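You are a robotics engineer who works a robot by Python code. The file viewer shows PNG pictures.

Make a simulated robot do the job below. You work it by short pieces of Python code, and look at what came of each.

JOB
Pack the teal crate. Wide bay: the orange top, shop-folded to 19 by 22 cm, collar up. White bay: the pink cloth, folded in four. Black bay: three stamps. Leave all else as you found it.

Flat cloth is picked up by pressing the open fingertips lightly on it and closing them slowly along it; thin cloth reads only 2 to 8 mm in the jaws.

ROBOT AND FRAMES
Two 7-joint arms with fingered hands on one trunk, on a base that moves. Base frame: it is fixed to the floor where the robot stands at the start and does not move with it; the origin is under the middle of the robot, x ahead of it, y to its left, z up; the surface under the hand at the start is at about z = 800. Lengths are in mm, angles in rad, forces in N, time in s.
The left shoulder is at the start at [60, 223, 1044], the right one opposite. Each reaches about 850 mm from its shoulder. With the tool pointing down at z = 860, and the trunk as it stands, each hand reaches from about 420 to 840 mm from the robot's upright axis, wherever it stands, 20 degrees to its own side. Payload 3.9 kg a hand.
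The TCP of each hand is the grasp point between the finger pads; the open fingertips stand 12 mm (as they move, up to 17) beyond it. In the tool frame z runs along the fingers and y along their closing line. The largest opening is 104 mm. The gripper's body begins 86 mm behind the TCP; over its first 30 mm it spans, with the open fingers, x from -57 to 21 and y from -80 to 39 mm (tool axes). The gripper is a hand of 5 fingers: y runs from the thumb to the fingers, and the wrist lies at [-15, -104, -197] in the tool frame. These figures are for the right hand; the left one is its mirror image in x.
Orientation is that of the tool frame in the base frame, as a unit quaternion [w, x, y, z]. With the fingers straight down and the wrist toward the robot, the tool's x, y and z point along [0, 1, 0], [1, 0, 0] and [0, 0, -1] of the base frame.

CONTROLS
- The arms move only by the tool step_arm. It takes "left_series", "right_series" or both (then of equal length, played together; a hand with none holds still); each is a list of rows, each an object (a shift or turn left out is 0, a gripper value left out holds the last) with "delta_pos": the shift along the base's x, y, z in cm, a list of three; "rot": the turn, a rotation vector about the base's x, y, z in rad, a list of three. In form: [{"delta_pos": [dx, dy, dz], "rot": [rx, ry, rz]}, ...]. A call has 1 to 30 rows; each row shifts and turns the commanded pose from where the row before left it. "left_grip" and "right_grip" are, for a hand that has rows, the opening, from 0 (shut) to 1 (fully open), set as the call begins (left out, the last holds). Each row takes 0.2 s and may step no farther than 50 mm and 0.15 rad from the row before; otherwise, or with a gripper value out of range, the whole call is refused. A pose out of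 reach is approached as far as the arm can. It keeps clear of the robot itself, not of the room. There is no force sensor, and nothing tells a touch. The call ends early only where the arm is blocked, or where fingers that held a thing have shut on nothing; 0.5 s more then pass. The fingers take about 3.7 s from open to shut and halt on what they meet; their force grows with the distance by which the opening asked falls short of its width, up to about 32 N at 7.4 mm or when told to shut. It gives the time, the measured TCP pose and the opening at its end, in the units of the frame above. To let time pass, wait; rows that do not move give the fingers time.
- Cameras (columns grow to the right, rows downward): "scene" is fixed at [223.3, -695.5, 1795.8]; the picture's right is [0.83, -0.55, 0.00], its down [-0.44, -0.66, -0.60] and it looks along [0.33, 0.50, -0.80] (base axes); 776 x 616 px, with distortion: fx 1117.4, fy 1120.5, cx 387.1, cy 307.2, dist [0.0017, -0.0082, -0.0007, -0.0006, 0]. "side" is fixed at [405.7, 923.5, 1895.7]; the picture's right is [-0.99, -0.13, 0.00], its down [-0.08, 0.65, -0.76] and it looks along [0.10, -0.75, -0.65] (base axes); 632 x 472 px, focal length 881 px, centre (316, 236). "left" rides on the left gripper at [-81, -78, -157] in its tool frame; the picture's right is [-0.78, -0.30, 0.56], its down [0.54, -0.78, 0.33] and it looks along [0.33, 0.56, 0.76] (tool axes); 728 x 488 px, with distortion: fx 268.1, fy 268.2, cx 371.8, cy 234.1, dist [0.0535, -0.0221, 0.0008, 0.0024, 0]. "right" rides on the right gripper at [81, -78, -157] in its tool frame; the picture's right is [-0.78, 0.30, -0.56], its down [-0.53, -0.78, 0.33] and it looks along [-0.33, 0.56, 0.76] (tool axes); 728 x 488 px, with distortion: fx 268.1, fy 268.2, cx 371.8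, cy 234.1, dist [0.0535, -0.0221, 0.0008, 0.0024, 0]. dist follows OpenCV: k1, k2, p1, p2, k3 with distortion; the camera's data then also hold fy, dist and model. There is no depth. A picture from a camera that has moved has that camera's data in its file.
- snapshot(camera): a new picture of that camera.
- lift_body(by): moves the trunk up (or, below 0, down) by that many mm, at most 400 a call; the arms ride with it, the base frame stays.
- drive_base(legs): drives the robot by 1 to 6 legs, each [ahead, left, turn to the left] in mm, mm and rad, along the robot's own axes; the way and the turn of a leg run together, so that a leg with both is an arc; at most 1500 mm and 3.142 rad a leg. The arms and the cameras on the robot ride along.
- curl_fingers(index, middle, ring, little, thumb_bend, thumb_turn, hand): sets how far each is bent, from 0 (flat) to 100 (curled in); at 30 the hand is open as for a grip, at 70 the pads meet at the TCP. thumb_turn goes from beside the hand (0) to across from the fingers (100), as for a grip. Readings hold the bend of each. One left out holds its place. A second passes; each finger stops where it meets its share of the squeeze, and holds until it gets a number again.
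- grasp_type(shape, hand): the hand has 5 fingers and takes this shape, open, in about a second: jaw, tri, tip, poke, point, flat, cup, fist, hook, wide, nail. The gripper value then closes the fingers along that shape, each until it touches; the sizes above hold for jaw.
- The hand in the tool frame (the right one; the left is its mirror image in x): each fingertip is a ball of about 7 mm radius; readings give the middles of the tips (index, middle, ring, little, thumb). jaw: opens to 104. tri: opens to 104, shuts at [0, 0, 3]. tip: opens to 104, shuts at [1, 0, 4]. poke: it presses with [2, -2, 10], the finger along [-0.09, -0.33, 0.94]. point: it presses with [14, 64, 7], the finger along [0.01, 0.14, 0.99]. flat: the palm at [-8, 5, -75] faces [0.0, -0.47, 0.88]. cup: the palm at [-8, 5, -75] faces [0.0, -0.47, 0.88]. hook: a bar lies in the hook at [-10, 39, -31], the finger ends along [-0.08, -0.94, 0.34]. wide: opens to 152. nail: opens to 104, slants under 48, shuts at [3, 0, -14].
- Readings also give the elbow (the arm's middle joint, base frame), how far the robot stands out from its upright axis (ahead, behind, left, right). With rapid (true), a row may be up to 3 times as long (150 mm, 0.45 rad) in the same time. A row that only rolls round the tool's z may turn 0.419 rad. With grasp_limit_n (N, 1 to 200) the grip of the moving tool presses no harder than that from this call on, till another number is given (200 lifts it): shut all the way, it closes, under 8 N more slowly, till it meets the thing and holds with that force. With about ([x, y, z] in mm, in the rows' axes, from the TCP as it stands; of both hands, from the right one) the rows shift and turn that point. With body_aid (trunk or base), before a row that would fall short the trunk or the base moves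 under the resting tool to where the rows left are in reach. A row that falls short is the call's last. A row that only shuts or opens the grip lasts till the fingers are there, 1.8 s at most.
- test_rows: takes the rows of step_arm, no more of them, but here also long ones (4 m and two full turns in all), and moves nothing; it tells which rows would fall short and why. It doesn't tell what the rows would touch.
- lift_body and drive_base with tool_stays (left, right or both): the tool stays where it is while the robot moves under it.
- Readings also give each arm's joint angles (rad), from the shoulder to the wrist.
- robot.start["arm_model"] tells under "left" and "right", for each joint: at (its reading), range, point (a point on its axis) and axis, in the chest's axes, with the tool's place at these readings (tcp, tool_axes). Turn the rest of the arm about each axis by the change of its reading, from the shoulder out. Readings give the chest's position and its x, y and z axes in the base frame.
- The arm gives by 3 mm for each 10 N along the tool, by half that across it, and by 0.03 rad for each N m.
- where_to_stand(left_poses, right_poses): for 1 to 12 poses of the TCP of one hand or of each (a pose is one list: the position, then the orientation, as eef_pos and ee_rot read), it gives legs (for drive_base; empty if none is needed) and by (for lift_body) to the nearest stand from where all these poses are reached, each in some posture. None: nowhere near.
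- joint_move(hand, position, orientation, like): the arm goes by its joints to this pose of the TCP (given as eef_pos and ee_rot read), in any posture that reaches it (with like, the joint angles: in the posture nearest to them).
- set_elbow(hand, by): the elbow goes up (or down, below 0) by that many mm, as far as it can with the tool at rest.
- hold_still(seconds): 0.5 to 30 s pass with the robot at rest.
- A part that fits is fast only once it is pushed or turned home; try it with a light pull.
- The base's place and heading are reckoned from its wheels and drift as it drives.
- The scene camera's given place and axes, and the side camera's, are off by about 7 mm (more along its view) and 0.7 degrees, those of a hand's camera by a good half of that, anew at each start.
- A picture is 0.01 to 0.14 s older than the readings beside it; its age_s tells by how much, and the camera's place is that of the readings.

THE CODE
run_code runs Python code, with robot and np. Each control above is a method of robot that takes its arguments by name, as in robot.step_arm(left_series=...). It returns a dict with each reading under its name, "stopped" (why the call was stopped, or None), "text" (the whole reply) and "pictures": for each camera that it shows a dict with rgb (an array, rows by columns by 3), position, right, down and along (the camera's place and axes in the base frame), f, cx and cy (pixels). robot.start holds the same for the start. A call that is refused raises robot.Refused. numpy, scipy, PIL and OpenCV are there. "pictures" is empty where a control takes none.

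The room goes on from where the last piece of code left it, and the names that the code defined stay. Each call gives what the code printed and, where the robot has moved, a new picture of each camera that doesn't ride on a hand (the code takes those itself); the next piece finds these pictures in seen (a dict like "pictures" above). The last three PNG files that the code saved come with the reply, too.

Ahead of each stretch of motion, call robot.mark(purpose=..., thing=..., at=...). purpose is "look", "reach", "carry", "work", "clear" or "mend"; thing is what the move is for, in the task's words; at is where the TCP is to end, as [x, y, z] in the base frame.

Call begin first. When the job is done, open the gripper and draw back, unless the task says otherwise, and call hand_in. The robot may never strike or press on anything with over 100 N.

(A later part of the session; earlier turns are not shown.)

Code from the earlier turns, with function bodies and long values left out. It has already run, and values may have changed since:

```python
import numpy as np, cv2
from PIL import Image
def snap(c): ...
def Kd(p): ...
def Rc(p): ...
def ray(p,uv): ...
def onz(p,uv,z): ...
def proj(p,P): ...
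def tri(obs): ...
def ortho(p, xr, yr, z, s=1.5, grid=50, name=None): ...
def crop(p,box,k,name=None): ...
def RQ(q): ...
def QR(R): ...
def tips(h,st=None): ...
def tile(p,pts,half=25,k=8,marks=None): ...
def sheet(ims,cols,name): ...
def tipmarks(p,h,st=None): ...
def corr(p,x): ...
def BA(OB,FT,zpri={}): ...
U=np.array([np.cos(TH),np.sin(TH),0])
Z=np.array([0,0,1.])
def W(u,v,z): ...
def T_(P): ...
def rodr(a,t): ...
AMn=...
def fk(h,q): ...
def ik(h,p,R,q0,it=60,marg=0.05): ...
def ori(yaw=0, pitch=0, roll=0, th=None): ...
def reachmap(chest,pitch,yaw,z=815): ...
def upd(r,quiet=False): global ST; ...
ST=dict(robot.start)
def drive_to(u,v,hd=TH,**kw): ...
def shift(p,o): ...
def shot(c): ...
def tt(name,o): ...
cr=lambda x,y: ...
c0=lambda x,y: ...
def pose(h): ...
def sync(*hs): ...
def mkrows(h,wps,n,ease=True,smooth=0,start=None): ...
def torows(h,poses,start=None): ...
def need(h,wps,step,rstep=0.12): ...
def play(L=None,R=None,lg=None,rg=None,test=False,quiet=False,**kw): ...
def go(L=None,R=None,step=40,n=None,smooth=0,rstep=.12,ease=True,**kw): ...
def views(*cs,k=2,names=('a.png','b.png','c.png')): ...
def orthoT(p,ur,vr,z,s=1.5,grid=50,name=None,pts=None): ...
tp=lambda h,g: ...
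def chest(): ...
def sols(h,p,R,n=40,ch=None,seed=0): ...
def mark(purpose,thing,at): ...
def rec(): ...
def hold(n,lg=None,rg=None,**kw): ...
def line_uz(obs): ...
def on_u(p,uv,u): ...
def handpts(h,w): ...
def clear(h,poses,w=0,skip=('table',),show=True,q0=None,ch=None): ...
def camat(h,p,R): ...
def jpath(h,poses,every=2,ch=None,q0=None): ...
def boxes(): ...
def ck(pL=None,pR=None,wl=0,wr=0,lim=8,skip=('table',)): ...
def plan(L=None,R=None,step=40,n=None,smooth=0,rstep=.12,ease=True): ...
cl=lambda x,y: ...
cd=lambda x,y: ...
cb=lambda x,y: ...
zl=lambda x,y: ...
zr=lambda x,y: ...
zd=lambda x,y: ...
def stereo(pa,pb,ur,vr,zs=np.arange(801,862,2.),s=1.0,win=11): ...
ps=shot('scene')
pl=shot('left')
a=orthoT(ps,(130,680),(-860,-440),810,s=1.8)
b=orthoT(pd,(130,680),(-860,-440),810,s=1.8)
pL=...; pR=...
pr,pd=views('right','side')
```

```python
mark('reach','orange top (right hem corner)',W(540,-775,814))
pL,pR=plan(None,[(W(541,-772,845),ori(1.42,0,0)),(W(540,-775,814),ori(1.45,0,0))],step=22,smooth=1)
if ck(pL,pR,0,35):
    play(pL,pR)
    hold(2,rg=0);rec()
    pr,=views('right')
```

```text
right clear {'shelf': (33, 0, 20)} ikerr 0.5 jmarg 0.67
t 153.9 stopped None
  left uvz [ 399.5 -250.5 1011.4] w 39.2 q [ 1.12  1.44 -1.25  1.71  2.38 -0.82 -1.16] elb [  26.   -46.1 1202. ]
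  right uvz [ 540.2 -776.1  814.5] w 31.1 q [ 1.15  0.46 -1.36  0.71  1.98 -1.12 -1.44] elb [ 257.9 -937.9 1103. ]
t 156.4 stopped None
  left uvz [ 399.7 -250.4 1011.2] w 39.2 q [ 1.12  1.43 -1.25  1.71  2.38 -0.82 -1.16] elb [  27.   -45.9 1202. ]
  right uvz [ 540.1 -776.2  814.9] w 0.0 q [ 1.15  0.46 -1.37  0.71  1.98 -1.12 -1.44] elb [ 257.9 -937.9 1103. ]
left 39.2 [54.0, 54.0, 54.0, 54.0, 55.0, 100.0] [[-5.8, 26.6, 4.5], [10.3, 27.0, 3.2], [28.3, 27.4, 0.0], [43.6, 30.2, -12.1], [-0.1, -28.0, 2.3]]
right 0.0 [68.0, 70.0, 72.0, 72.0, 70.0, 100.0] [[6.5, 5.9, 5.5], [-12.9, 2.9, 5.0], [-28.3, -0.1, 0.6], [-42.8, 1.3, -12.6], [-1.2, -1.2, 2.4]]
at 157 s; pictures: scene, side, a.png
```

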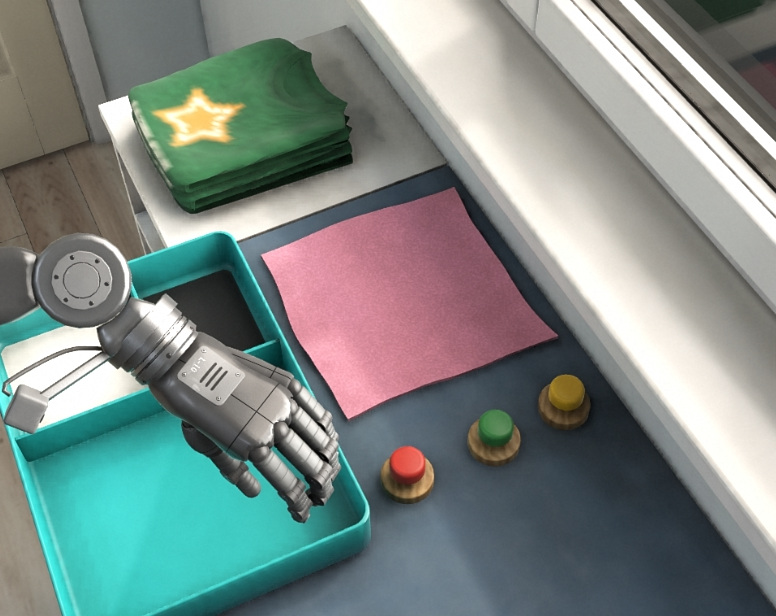

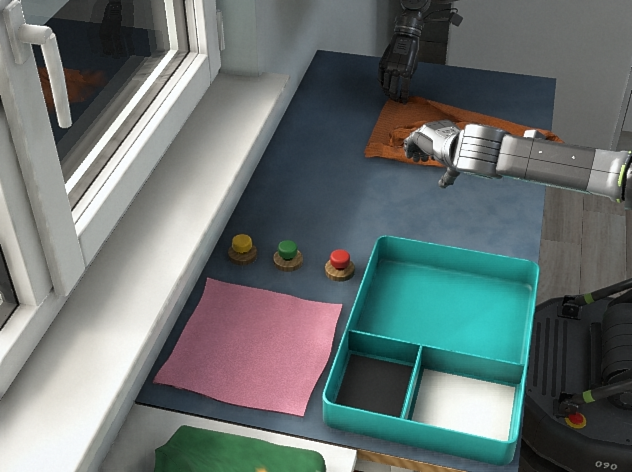

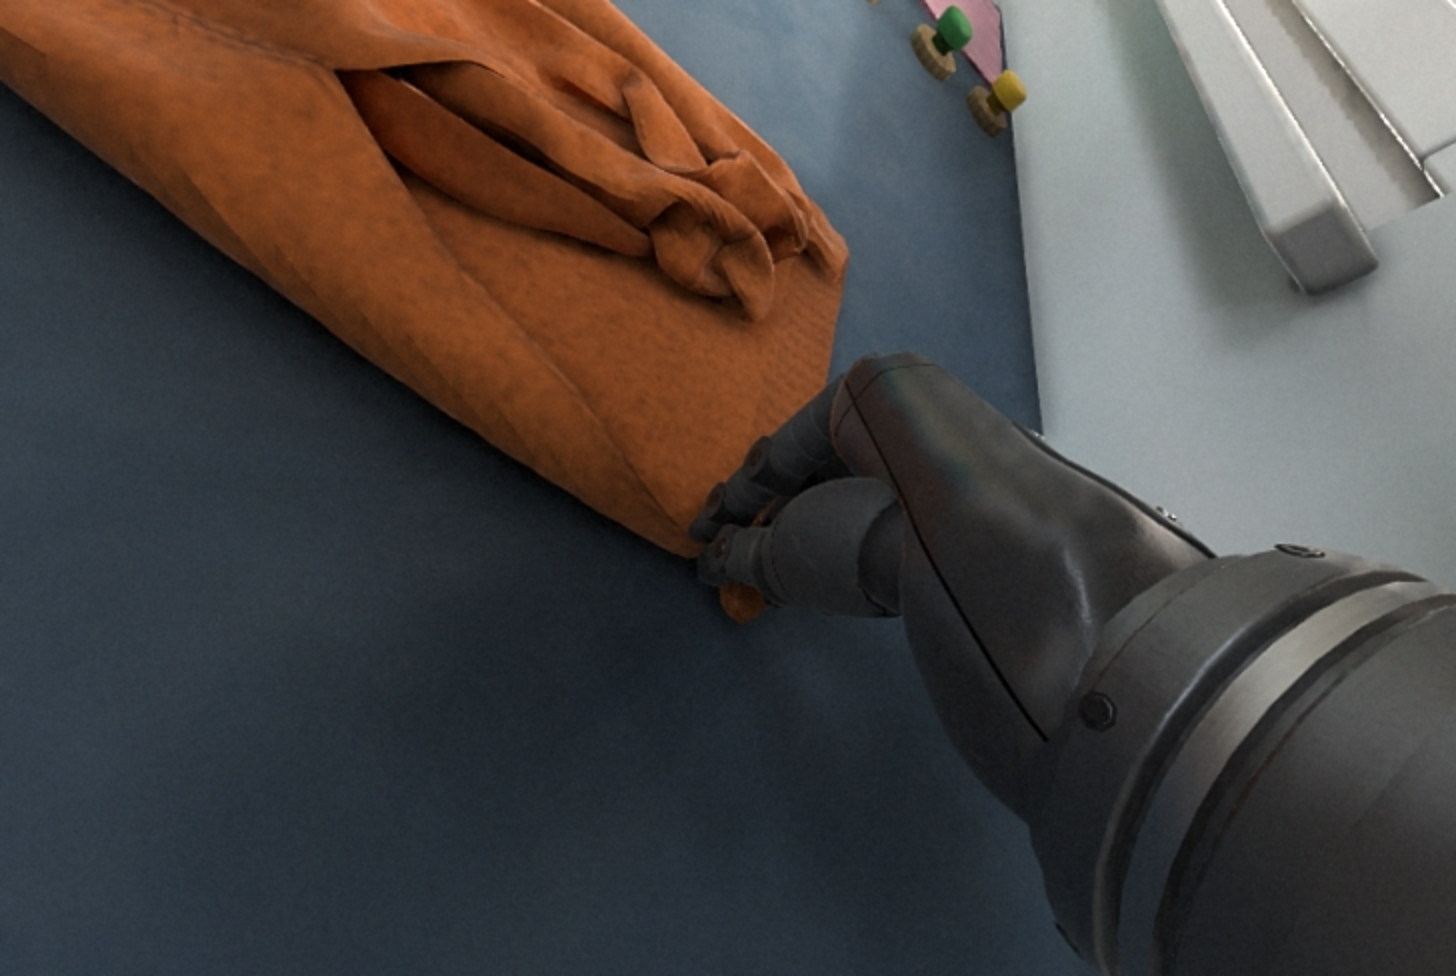

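```python
mark('work','orange top (fold right side in)',W(540,-682,834))
o=ori(1.45,0,0)
pL,pR=plan(None,[(W(540,-768,835),o),(W(540,-745,850),o),(W(540,-712,848),o),(W(540,-684,836),o)],step=16,smooth=1)
if ck(pL,pR,0,0):
    play(pL,pR)
    pr,pd=views('right','side')
    orthoT(pr,(330,660),(-860,-500),812,s=3,name='c.png');None
```

```text
right clear {'shelf': (41, 4, 20)} ikerr 0.3 jmarg 0.69
t 159.0 stopped None
  left uvz [ 399.6 -250.3 1011.3] w 39.2 q [ 1.12  1.44 -1.25  1.72  2.38 -0.82 -1.16] elb [  26.   -46.1 1202. ]
  right uvz [ 540.1 -685.1  836.3] w 0.0 q [ 1.2   0.36 -1.42  0.82  1.91 -1.03 -1.22] elb [ 272.2 -907.8 1110. ]
at 159 s; pictures: scene, side, a.png, b.png, c.png
```

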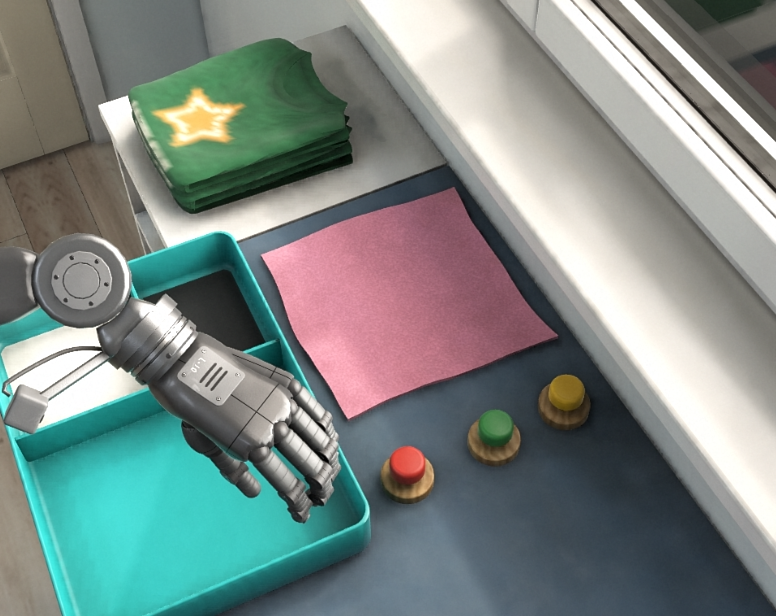

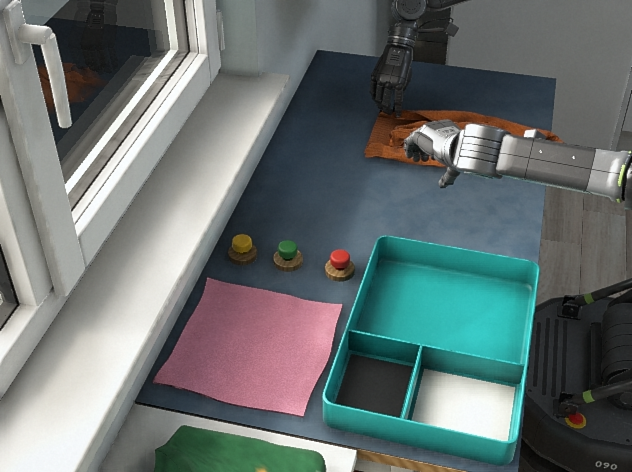

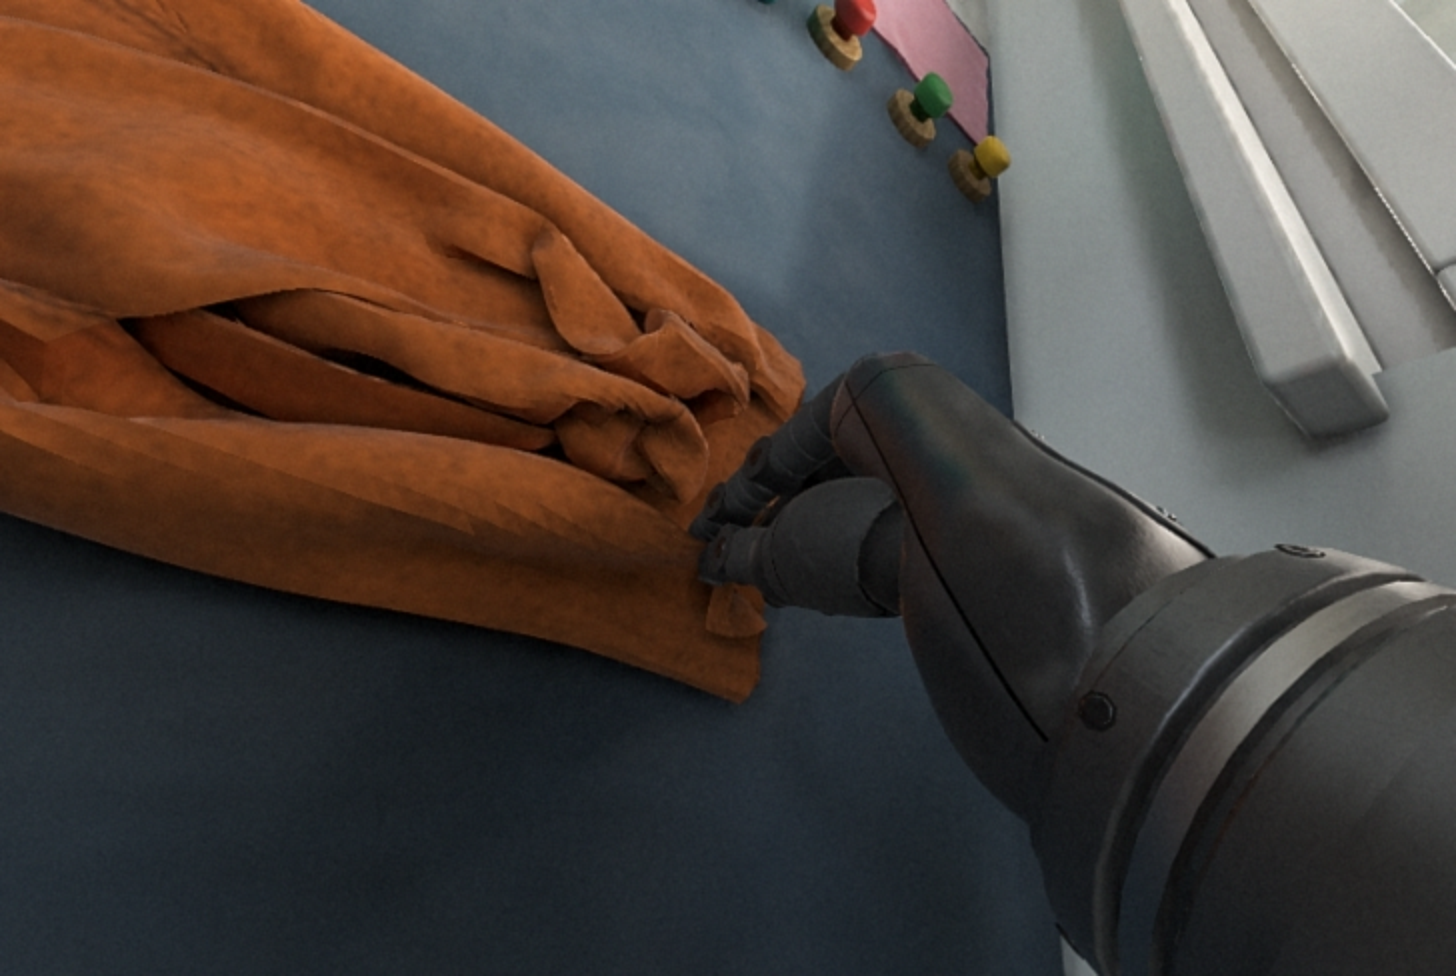

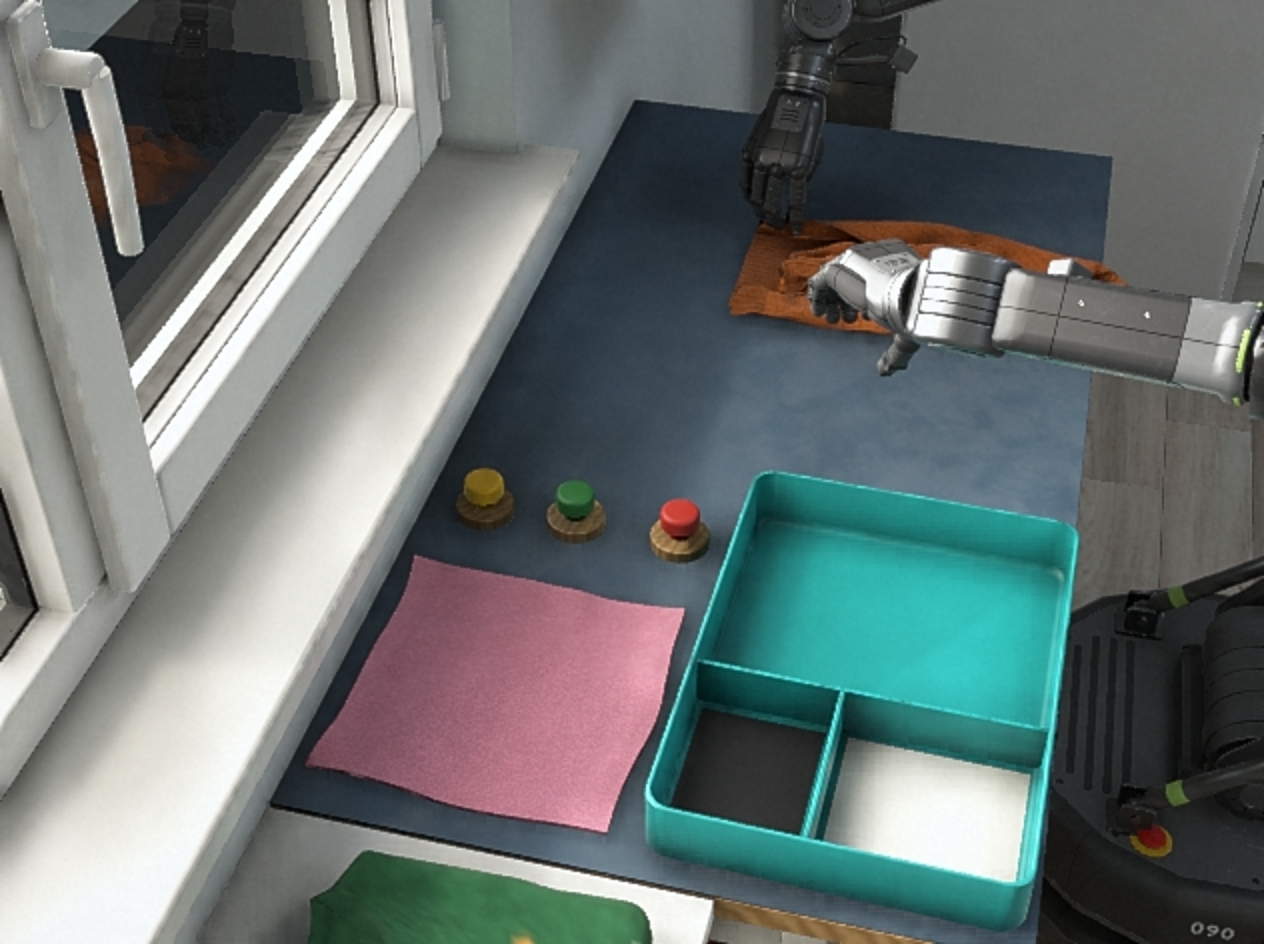

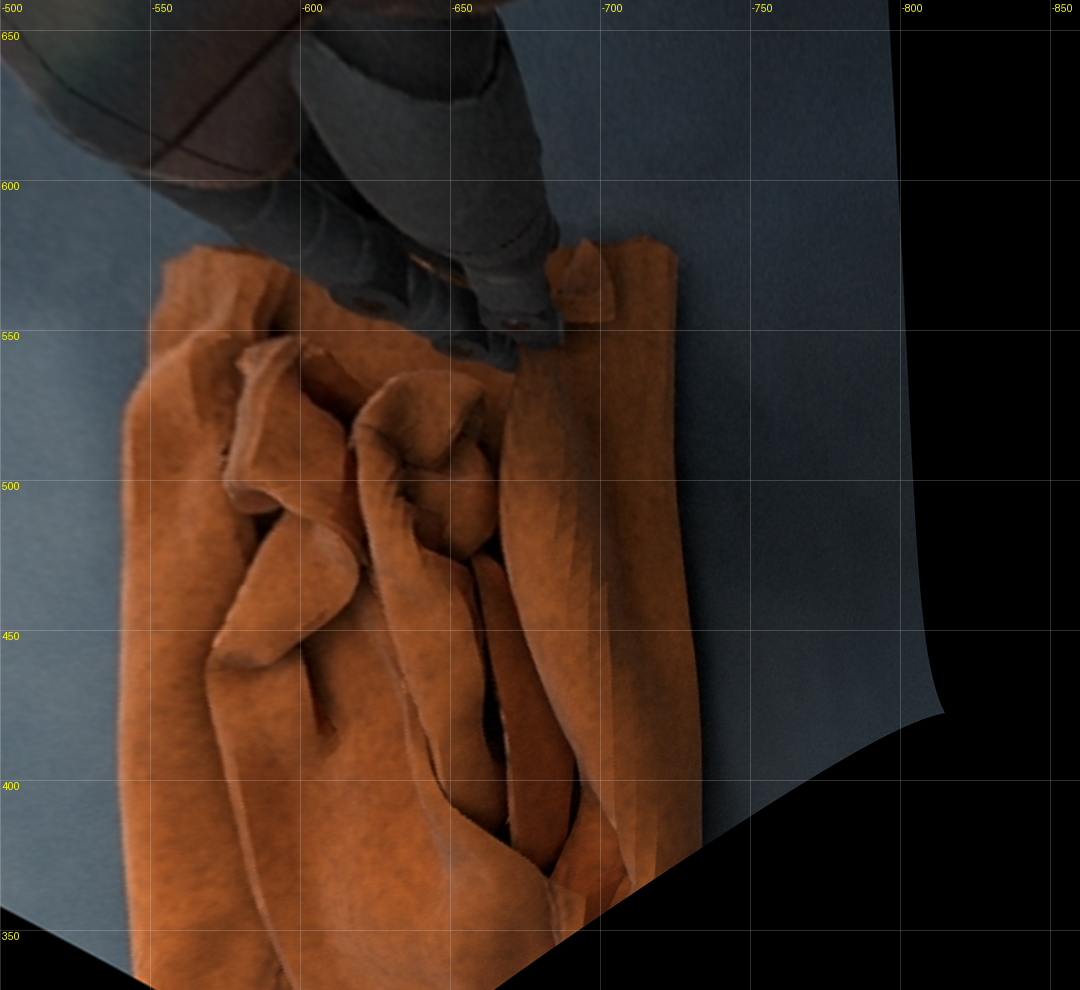

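```python
o=ori(1.45,0,0)
pL,pR=plan(None,[(W(541,-678,825),o)],step=10)
if ck(pL,pR,0,0):
    play(pL,pR)
    mark('clear','orange top (right hem corner)',W(500,-690,880))
    hold(1,rg=0.2)
    pr,=views('right')
```

```text
right clear {'shelf': (54, 0, 22)} ikerr 0.1 jmarg 0.73
t 160.3 stopped None
  left uvz [ 399.6 -250.3 1011.2] w 39.2 q [ 1.12  1.44 -1.25  1.72  2.38 -0.82 -1.16] elb [  27.   -45.9 1202. ]
  right uvz [ 541.1 -679.2  825.4] w 0.0 q [ 1.18  0.33 -1.41  0.77  1.91 -1.03 -1.24] elb [ 272.9 -897.8 1104. ]
t 161.8 stopped None
  left uvz [ 399.6 -250.3 1011.3] w 39.2 q [ 1.12  1.44 -1.25  1.72  2.38 -0.82 -1.16] elb [  27.   -45.9 1202. ]
  right uvz [ 541.5 -679.2  825.2] w 22.4 q [ 1.18  0.33 -1.41  0.77  1.91 -1.03 -1.24] elb [ 272.9 -897.8 1104. ]
at 162 s; pictures: scene, side, a.png
```

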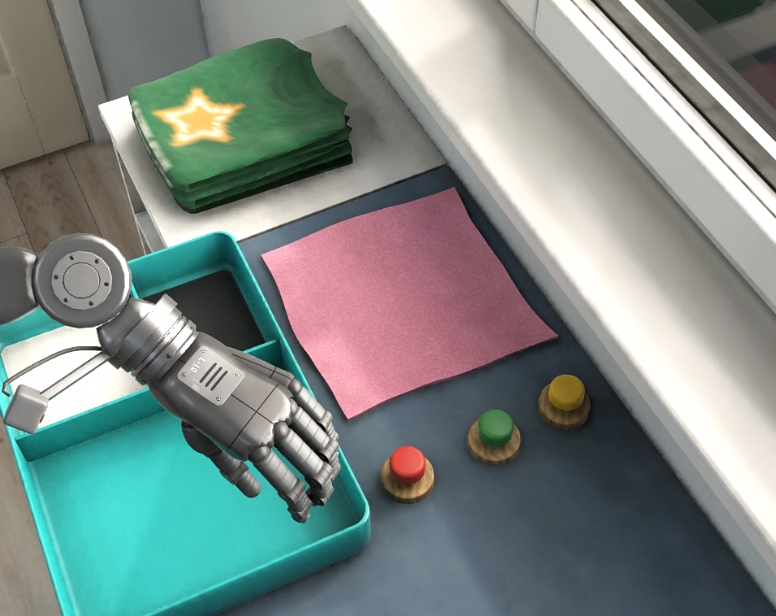

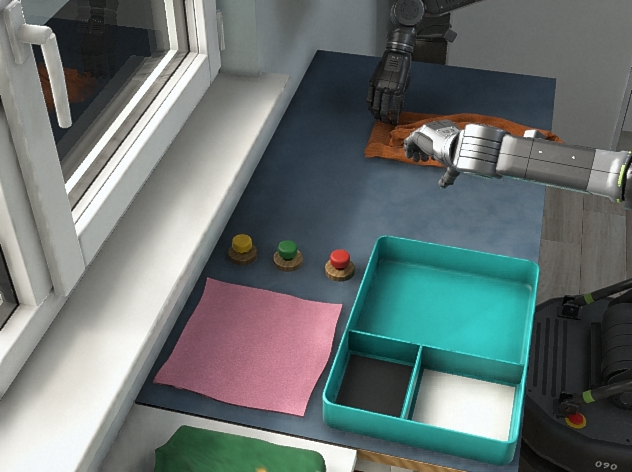

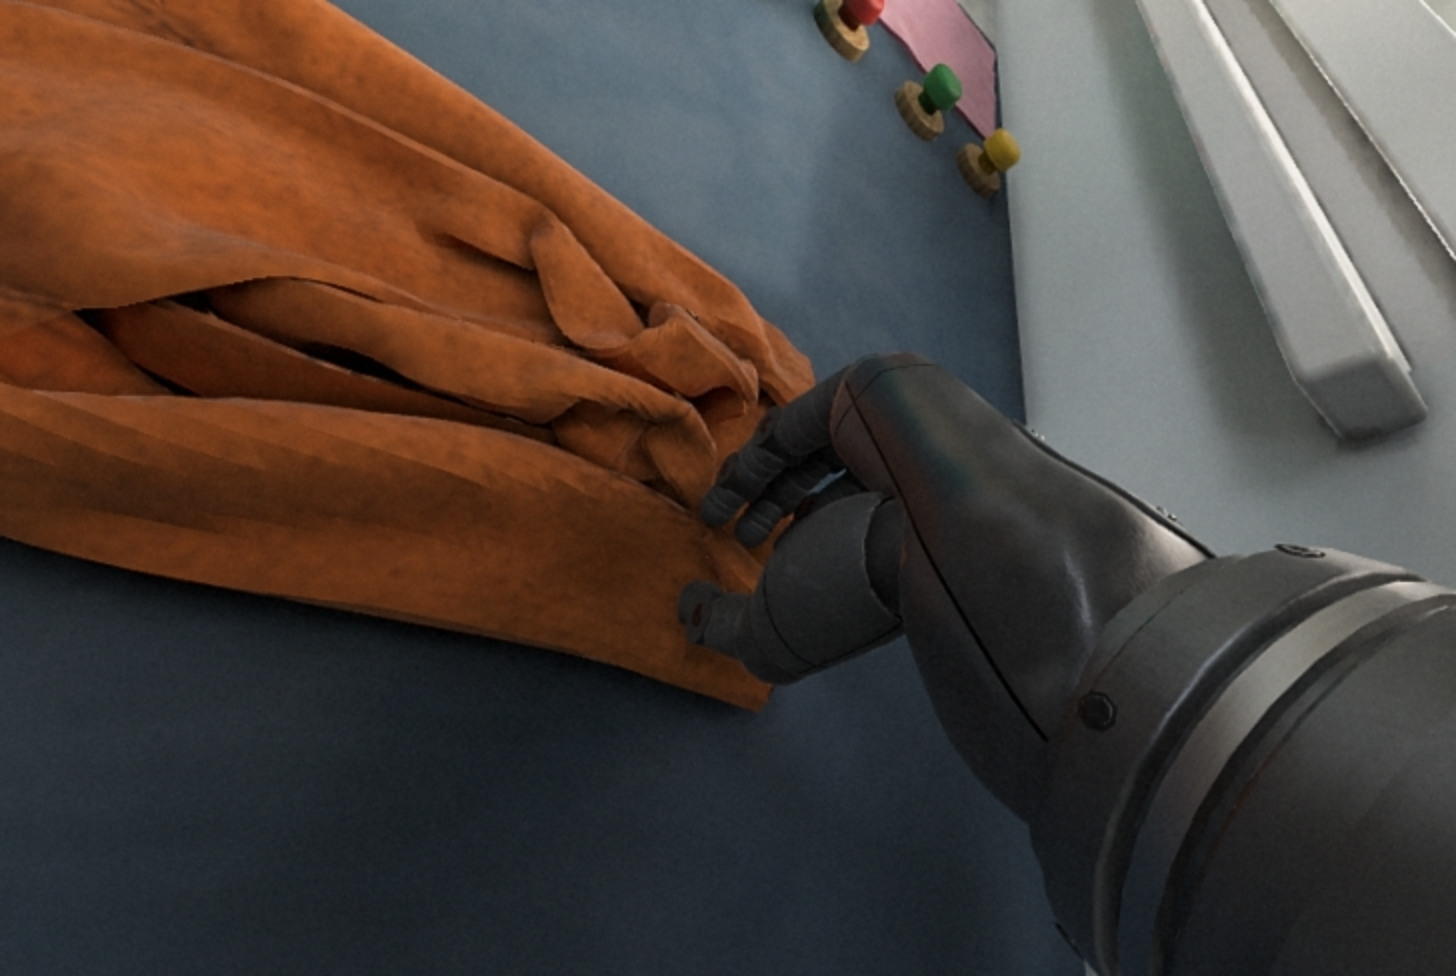

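```python
oL=ori(-0.6,0,0);oR=ori(0.6,0,0)
pL,pR=plan([(W(330,-430,940),ori(-0.8,0.15)),(W(232,-545,885),oL)],
           [(W(538,-680,862),ori(1.45,0,0)),(W(470,-700,885),ori(1.3,0,0)),(W(340,-725,895),ori(0.95,0,0)),(W(232,-730,885),oR)],step=35,smooth=1)
print(ck(pL,pR,50,50),len(pL))
```

```text
left clear {'crate': (117, 2, 16)} ikerr 0.2 jmarg 0.07
right clear {'shelf': (17, 2, 20)} ikerr 14.8 jmarg 0.03
right hand would fall short: row 12 (row 12: joint 4 at its end (1 is at the shoulder); short by 11.0 mm and 0.035 rad; the last pose is in reach with the trunk moved by 50.0 mm; with body_aid the robot looks for a place from which the rows are in reach)
left 
False 12
at 162 s; pictures: scene, side
```

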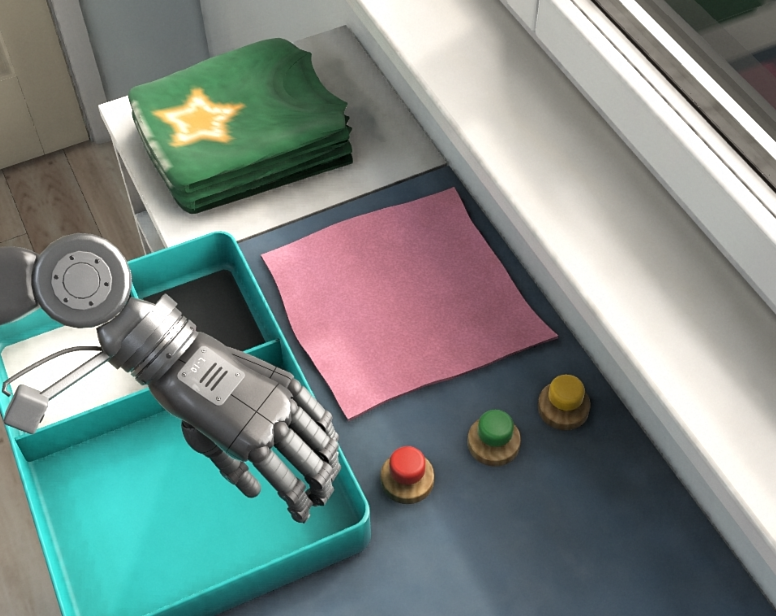

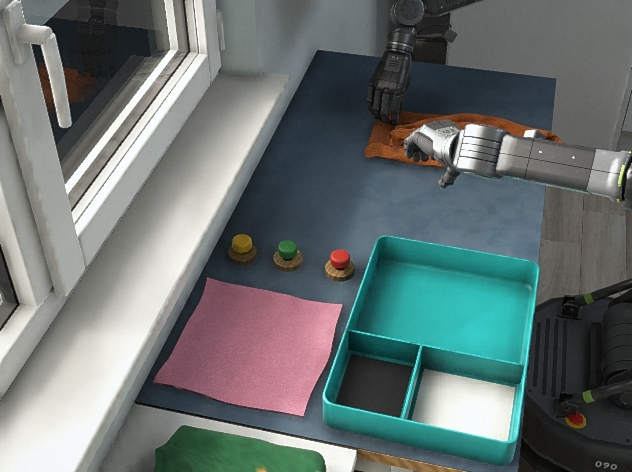

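```python
c,Rch=chest()
def reachtest(h,poses,dz=0,du=0,q0=None):
    q=np.array(ST[h+'_joint angles'] if q0 is None else q0);out=[]
    for p,R in poses:
        q,e,pts=ik(h,Rch.T@(p-c-dz*Z-du*U),Rch.T@R.as_matrix(),q,marg=.02)
        rg=AMn[h]['rg'];m=np.minimum(q-rg[:,0],rg[:,1]-q);out.append((round(e),round(float(m.min()),2),int(m.argmin())+1))
    return out
for dz in(0,50):
  for pit in (0,-0.15):
    for h,v,s in(('left',-567,-1),('right',-707,1)):
        P=[(W(u,v,z),ori(0.6*s,pit if u<300 else 0,0)) for u,z in[(400,890),(300,880),(230,860),(210,813),(215,860),(260,910),(330,950),(400,950),(480,915),(560,865),(600,835)]]
        print(dz,pit,h,reachtest(h,P,dz))
```

```text
0 0 left [(0, 0.6, 4), (0, 0.3, 4), (0, 0.15, 4), (0, 0.22, 4), (0, 0.12, 4), (0, 0.13, 4), (0, 0.3, 4), (0, 0.54, 4), (0, 0.88, 2), (0, 0.7, 2), (0, 0.55, 2)]
0 0 right [(0, 0.5, 4), (0, 0.18, 4), (0, 0.03, 4), (0, 0.11, 4), (29, 0.11, 4), (23, 0.11, 4), (0, 0.18, 4), (0, 0.43, 4), (0, 0.77, 3), (0, 0.75, 3), (0, 0.8, 3)]
0 -0.15 left [(0, 0.6, 4), (0, 0.3, 4), (0, 0.21, 4), (0, 0.27, 4), (0, 0.18, 4), (0, 0.22, 4), (0, 0.3, 4), (0, 0.54, 4), (0, 0.87, 2), (0, 0.7, 2), (0, 0.55, 2)]
0 -0.15 right [(0, 0.5, 4), (0, 0.18, 4), (0, 0.08, 4), (0, 0.14, 4), (0, 0.04, 4), (0, 0.08, 4), (0, 0.18, 4), (0, 0.43, 4), (0, 0.78, 4), (0, 0.85, 3), (0, 0.82, 2)]
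50 0 left [(0, 0.69, 4), (0, 0.39, 4), (0, 0.27, 4), (0, 0.36, 4), (0, 0.24, 4), (0, 0.22, 4), (0, 0.35, 4), (0, 0.59, 4), (0, 0.85, 2), (0, 0.65, 2), (0, 0.46, 2)]
50 0 right [(0, 0.58, 4), (0, 0.29, 4), (0, 0.16, 4), (0, 0.26, 4), (0, 0.13, 4), (0, 0.11, 4), (0, 0.24, 4), (0, 0.48, 4), (0, 0.85, 4), (0, 0.85, 3), (0, 0.74, 2)]
50 -0.15 left [(0, 0.69, 4), (0, 0.39, 4), (0, 0.32, 4), (0, 0.4, 4), (0, 0.29, 4), (0, 0.29, 4), (0, 0.35, 4), (0, 0.59, 4), (0, 0.85, 2), (0, 0.65, 2), (0, 0.46, 2)]
50 -0.15 right [(0, 0.58, 4), (0, 0.29, 4), (0, 0.19, 4), (0, 0.28, 4), (0, 0.16, 4), (0, 0.16, 4), (0, 0.24, 4), (0, 0.48, 4), (0, 0.85, 4), (0, 0.86, 3), (0, 0.74, 2)]
at 162 s; pictures: none, as the robot has not moved
```

```python
mark('reach','orange top (shoulders)',W(245,-728,862))
oL=ori(-0.65,-0.08,0);oR=ori(0.65,-0.08,0)
pL,pR=plan([(W(330,-430,940),ori(-0.8,0.15)),(W(245,-545,862),oL)],
           [(W(538,-680,860),ori(1.45,0,0)),(W(470,-700,880),ori(1.3,0,0)),(W(340,-722,880),ori(0.95,0,0)),(W(245,-728,862),oR)],step=33,smooth=1)
if ck(pL,pR,50,50):
    play(pL,pR,lg=0.45,rg=0.45)
    pl,pr=views('left','right')
    a=orthoT(pl,(130,640),(-800,-480),812,s=2.4);b=orthoT(pr,(130,640),(-800,-480),812,s=2.4);sheet([a,b],2,'c.png')
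```

```text
left clear {'crate': (116, 2, 16)} ikerr 0.2 jmarg 0.15
right clear {'shelf': (21, 2, 20)} ikerr 0.1 jmarg 0.09
t 165.5 stopped None
  left uvz [ 244.9 -546.3  863.3] w 44.8 q [ 0.93  0.68 -1.56  2.34  0.44 -1.31  1.02] elb [ 181.8 -176.4 1063. ]
  right uvz [ 245.8 -728.8  861.8] w 46.5 q [ 0.96  1.05 -1.61  2.42  0.48 -1.06  0.94] elb [  129.8 -1087.3  1120. ]
at 166 s; pictures: scene, side, a.png, b.png, c.png
```

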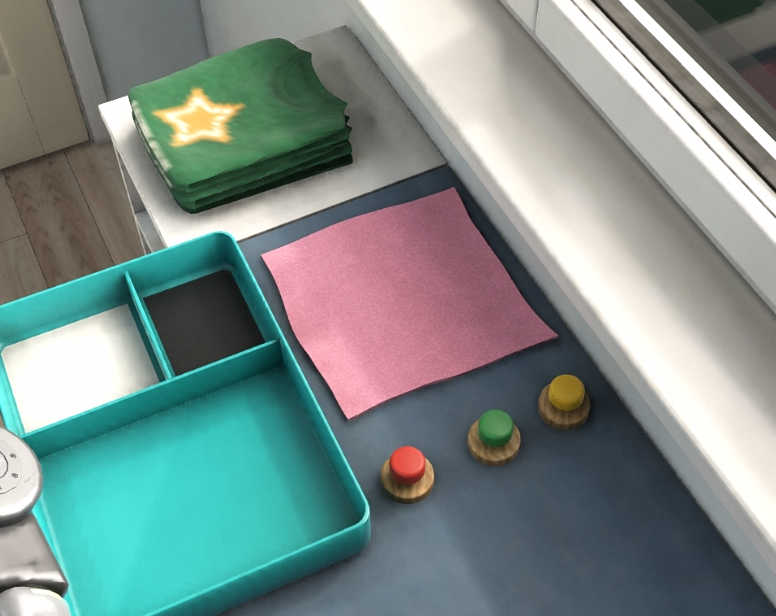

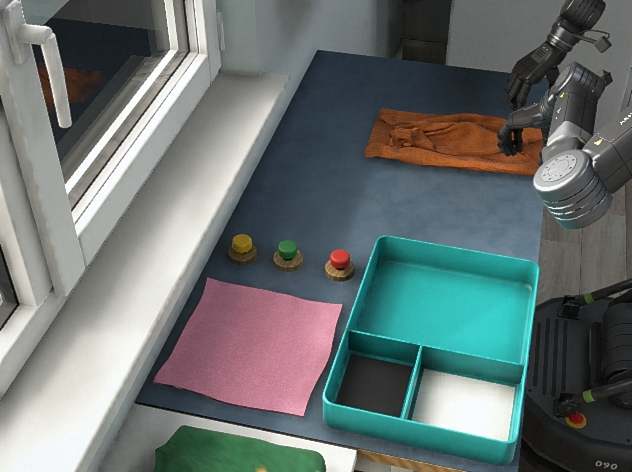

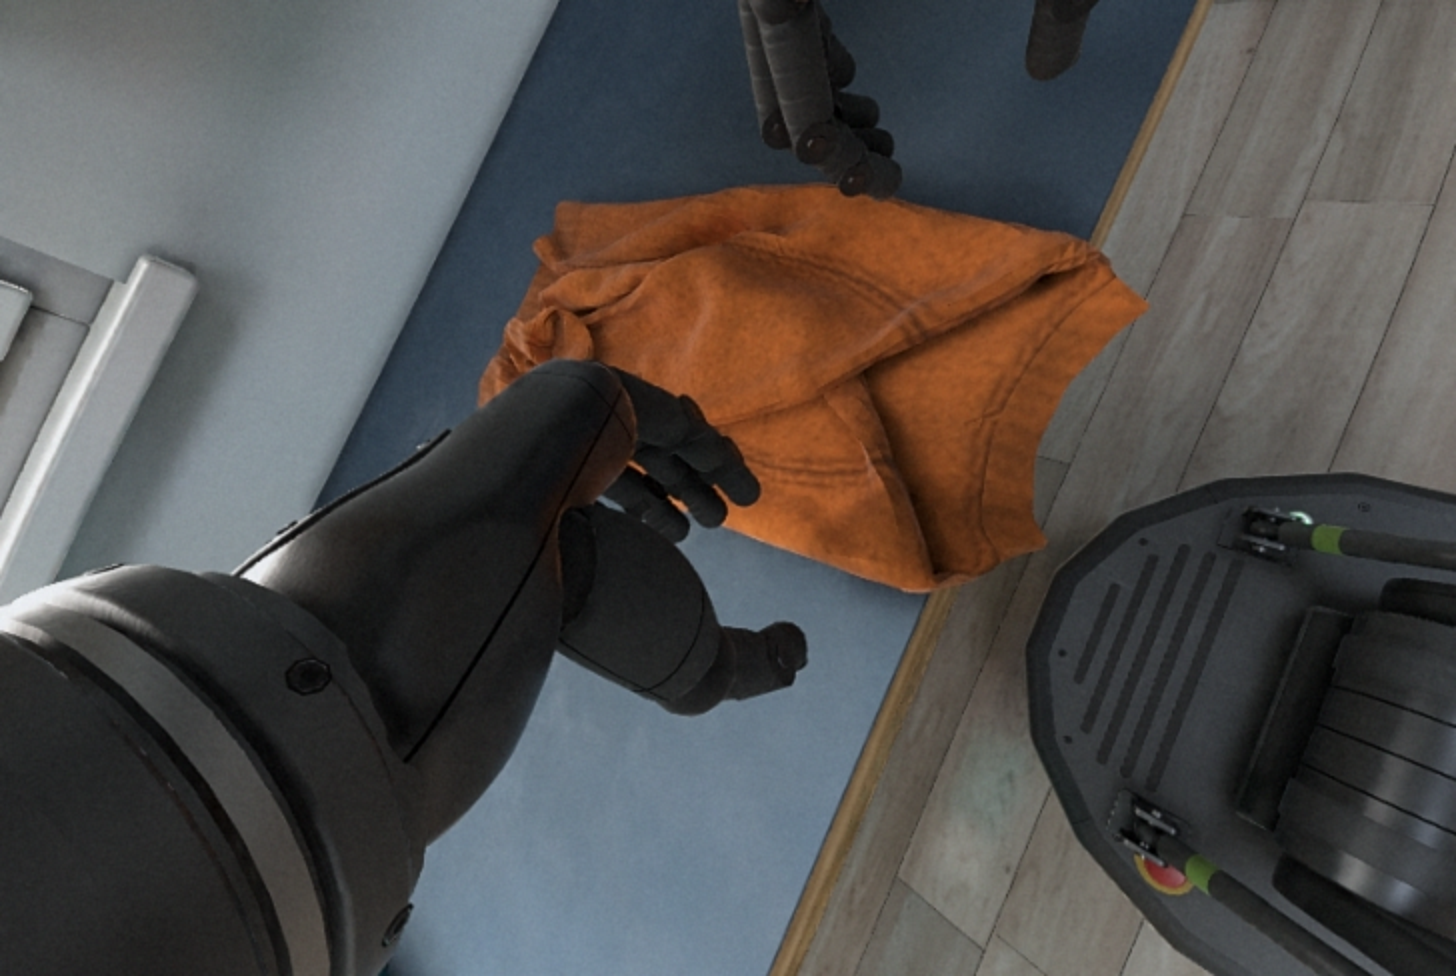

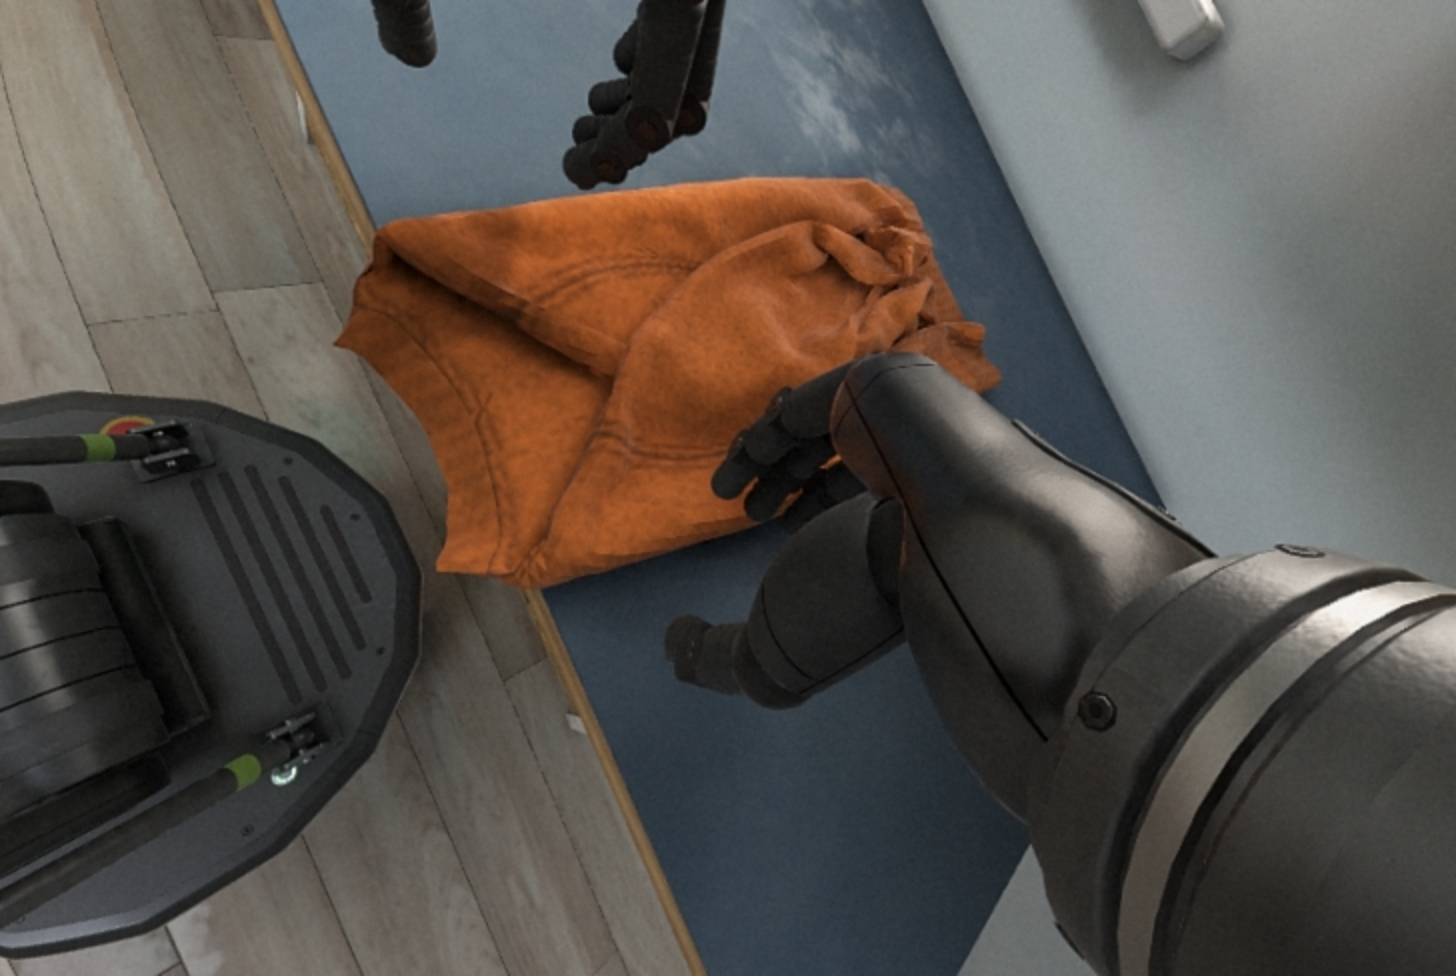

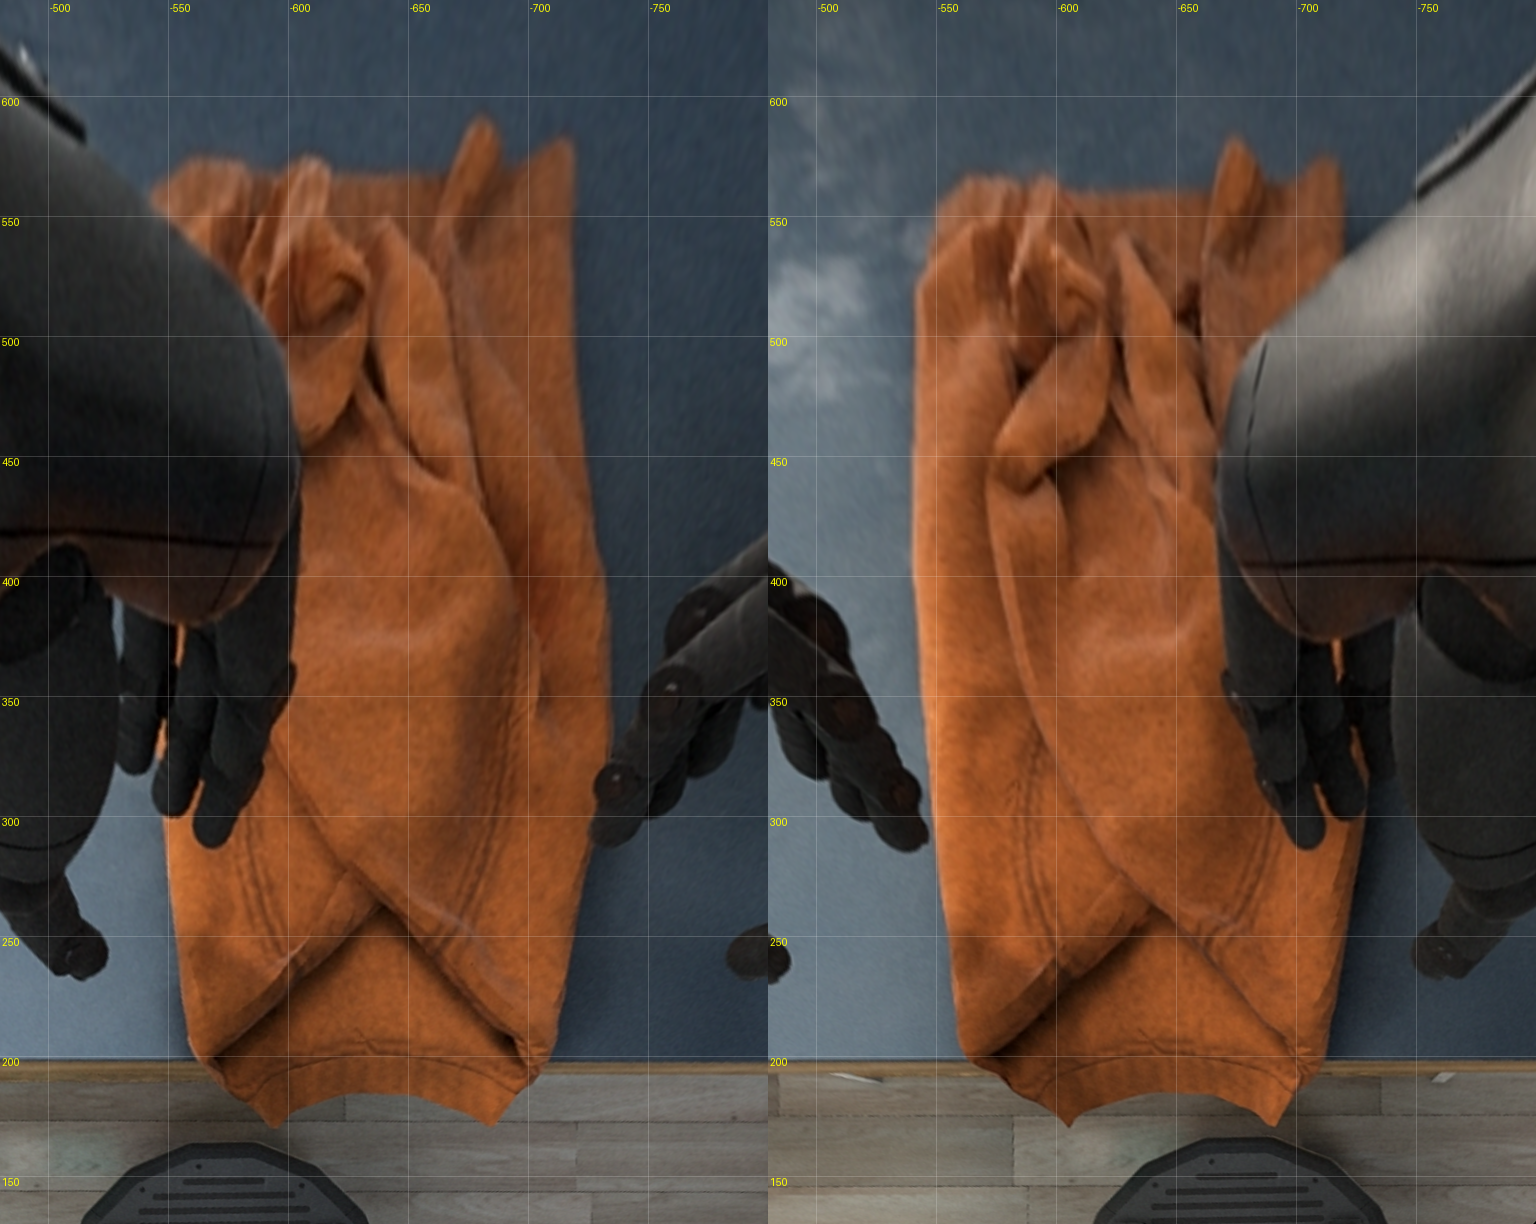

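```python
mark('reach','orange top (shoulder corners)',W(212,-703,813))
oL=ori(-0.65,0,0);oR=ori(0.65,0,0)
pL,pR=plan([(W(218,-563,846),ori(-0.65,-0.06)),(W(214,-566,812),oL)],[(W(216,-706,846),ori(0.65,-0.08)),(W(212,-703,813.5),oR)],step=18,smooth=1)
if ck(pL,pR,47,47):
    play(pL,pR)
    pl,pr=views('left','right')
```

```text
left clear {'crate': (100, 5, 25)} ikerr 0.5 jmarg 0.18
right clear {} ikerr 0.2 jmarg 0.07
t 167.3 stopped None
  left uvz [ 213.5 -567.1  815. ] w 44.4 q [ 0.77  0.63 -1.67  2.3   0.12 -1.27  1.11] elb [ 158.1 -188.5 1023. ]
  right uvz [ 212.7 -704.2  814.6] w 46.5 q [ 0.74  0.98 -1.66  2.4   0.09 -1.05  1.08] elb [  114.  -1074.2  1075. ]
at 167 s; pictures: scene, side, a.png, b.png
```

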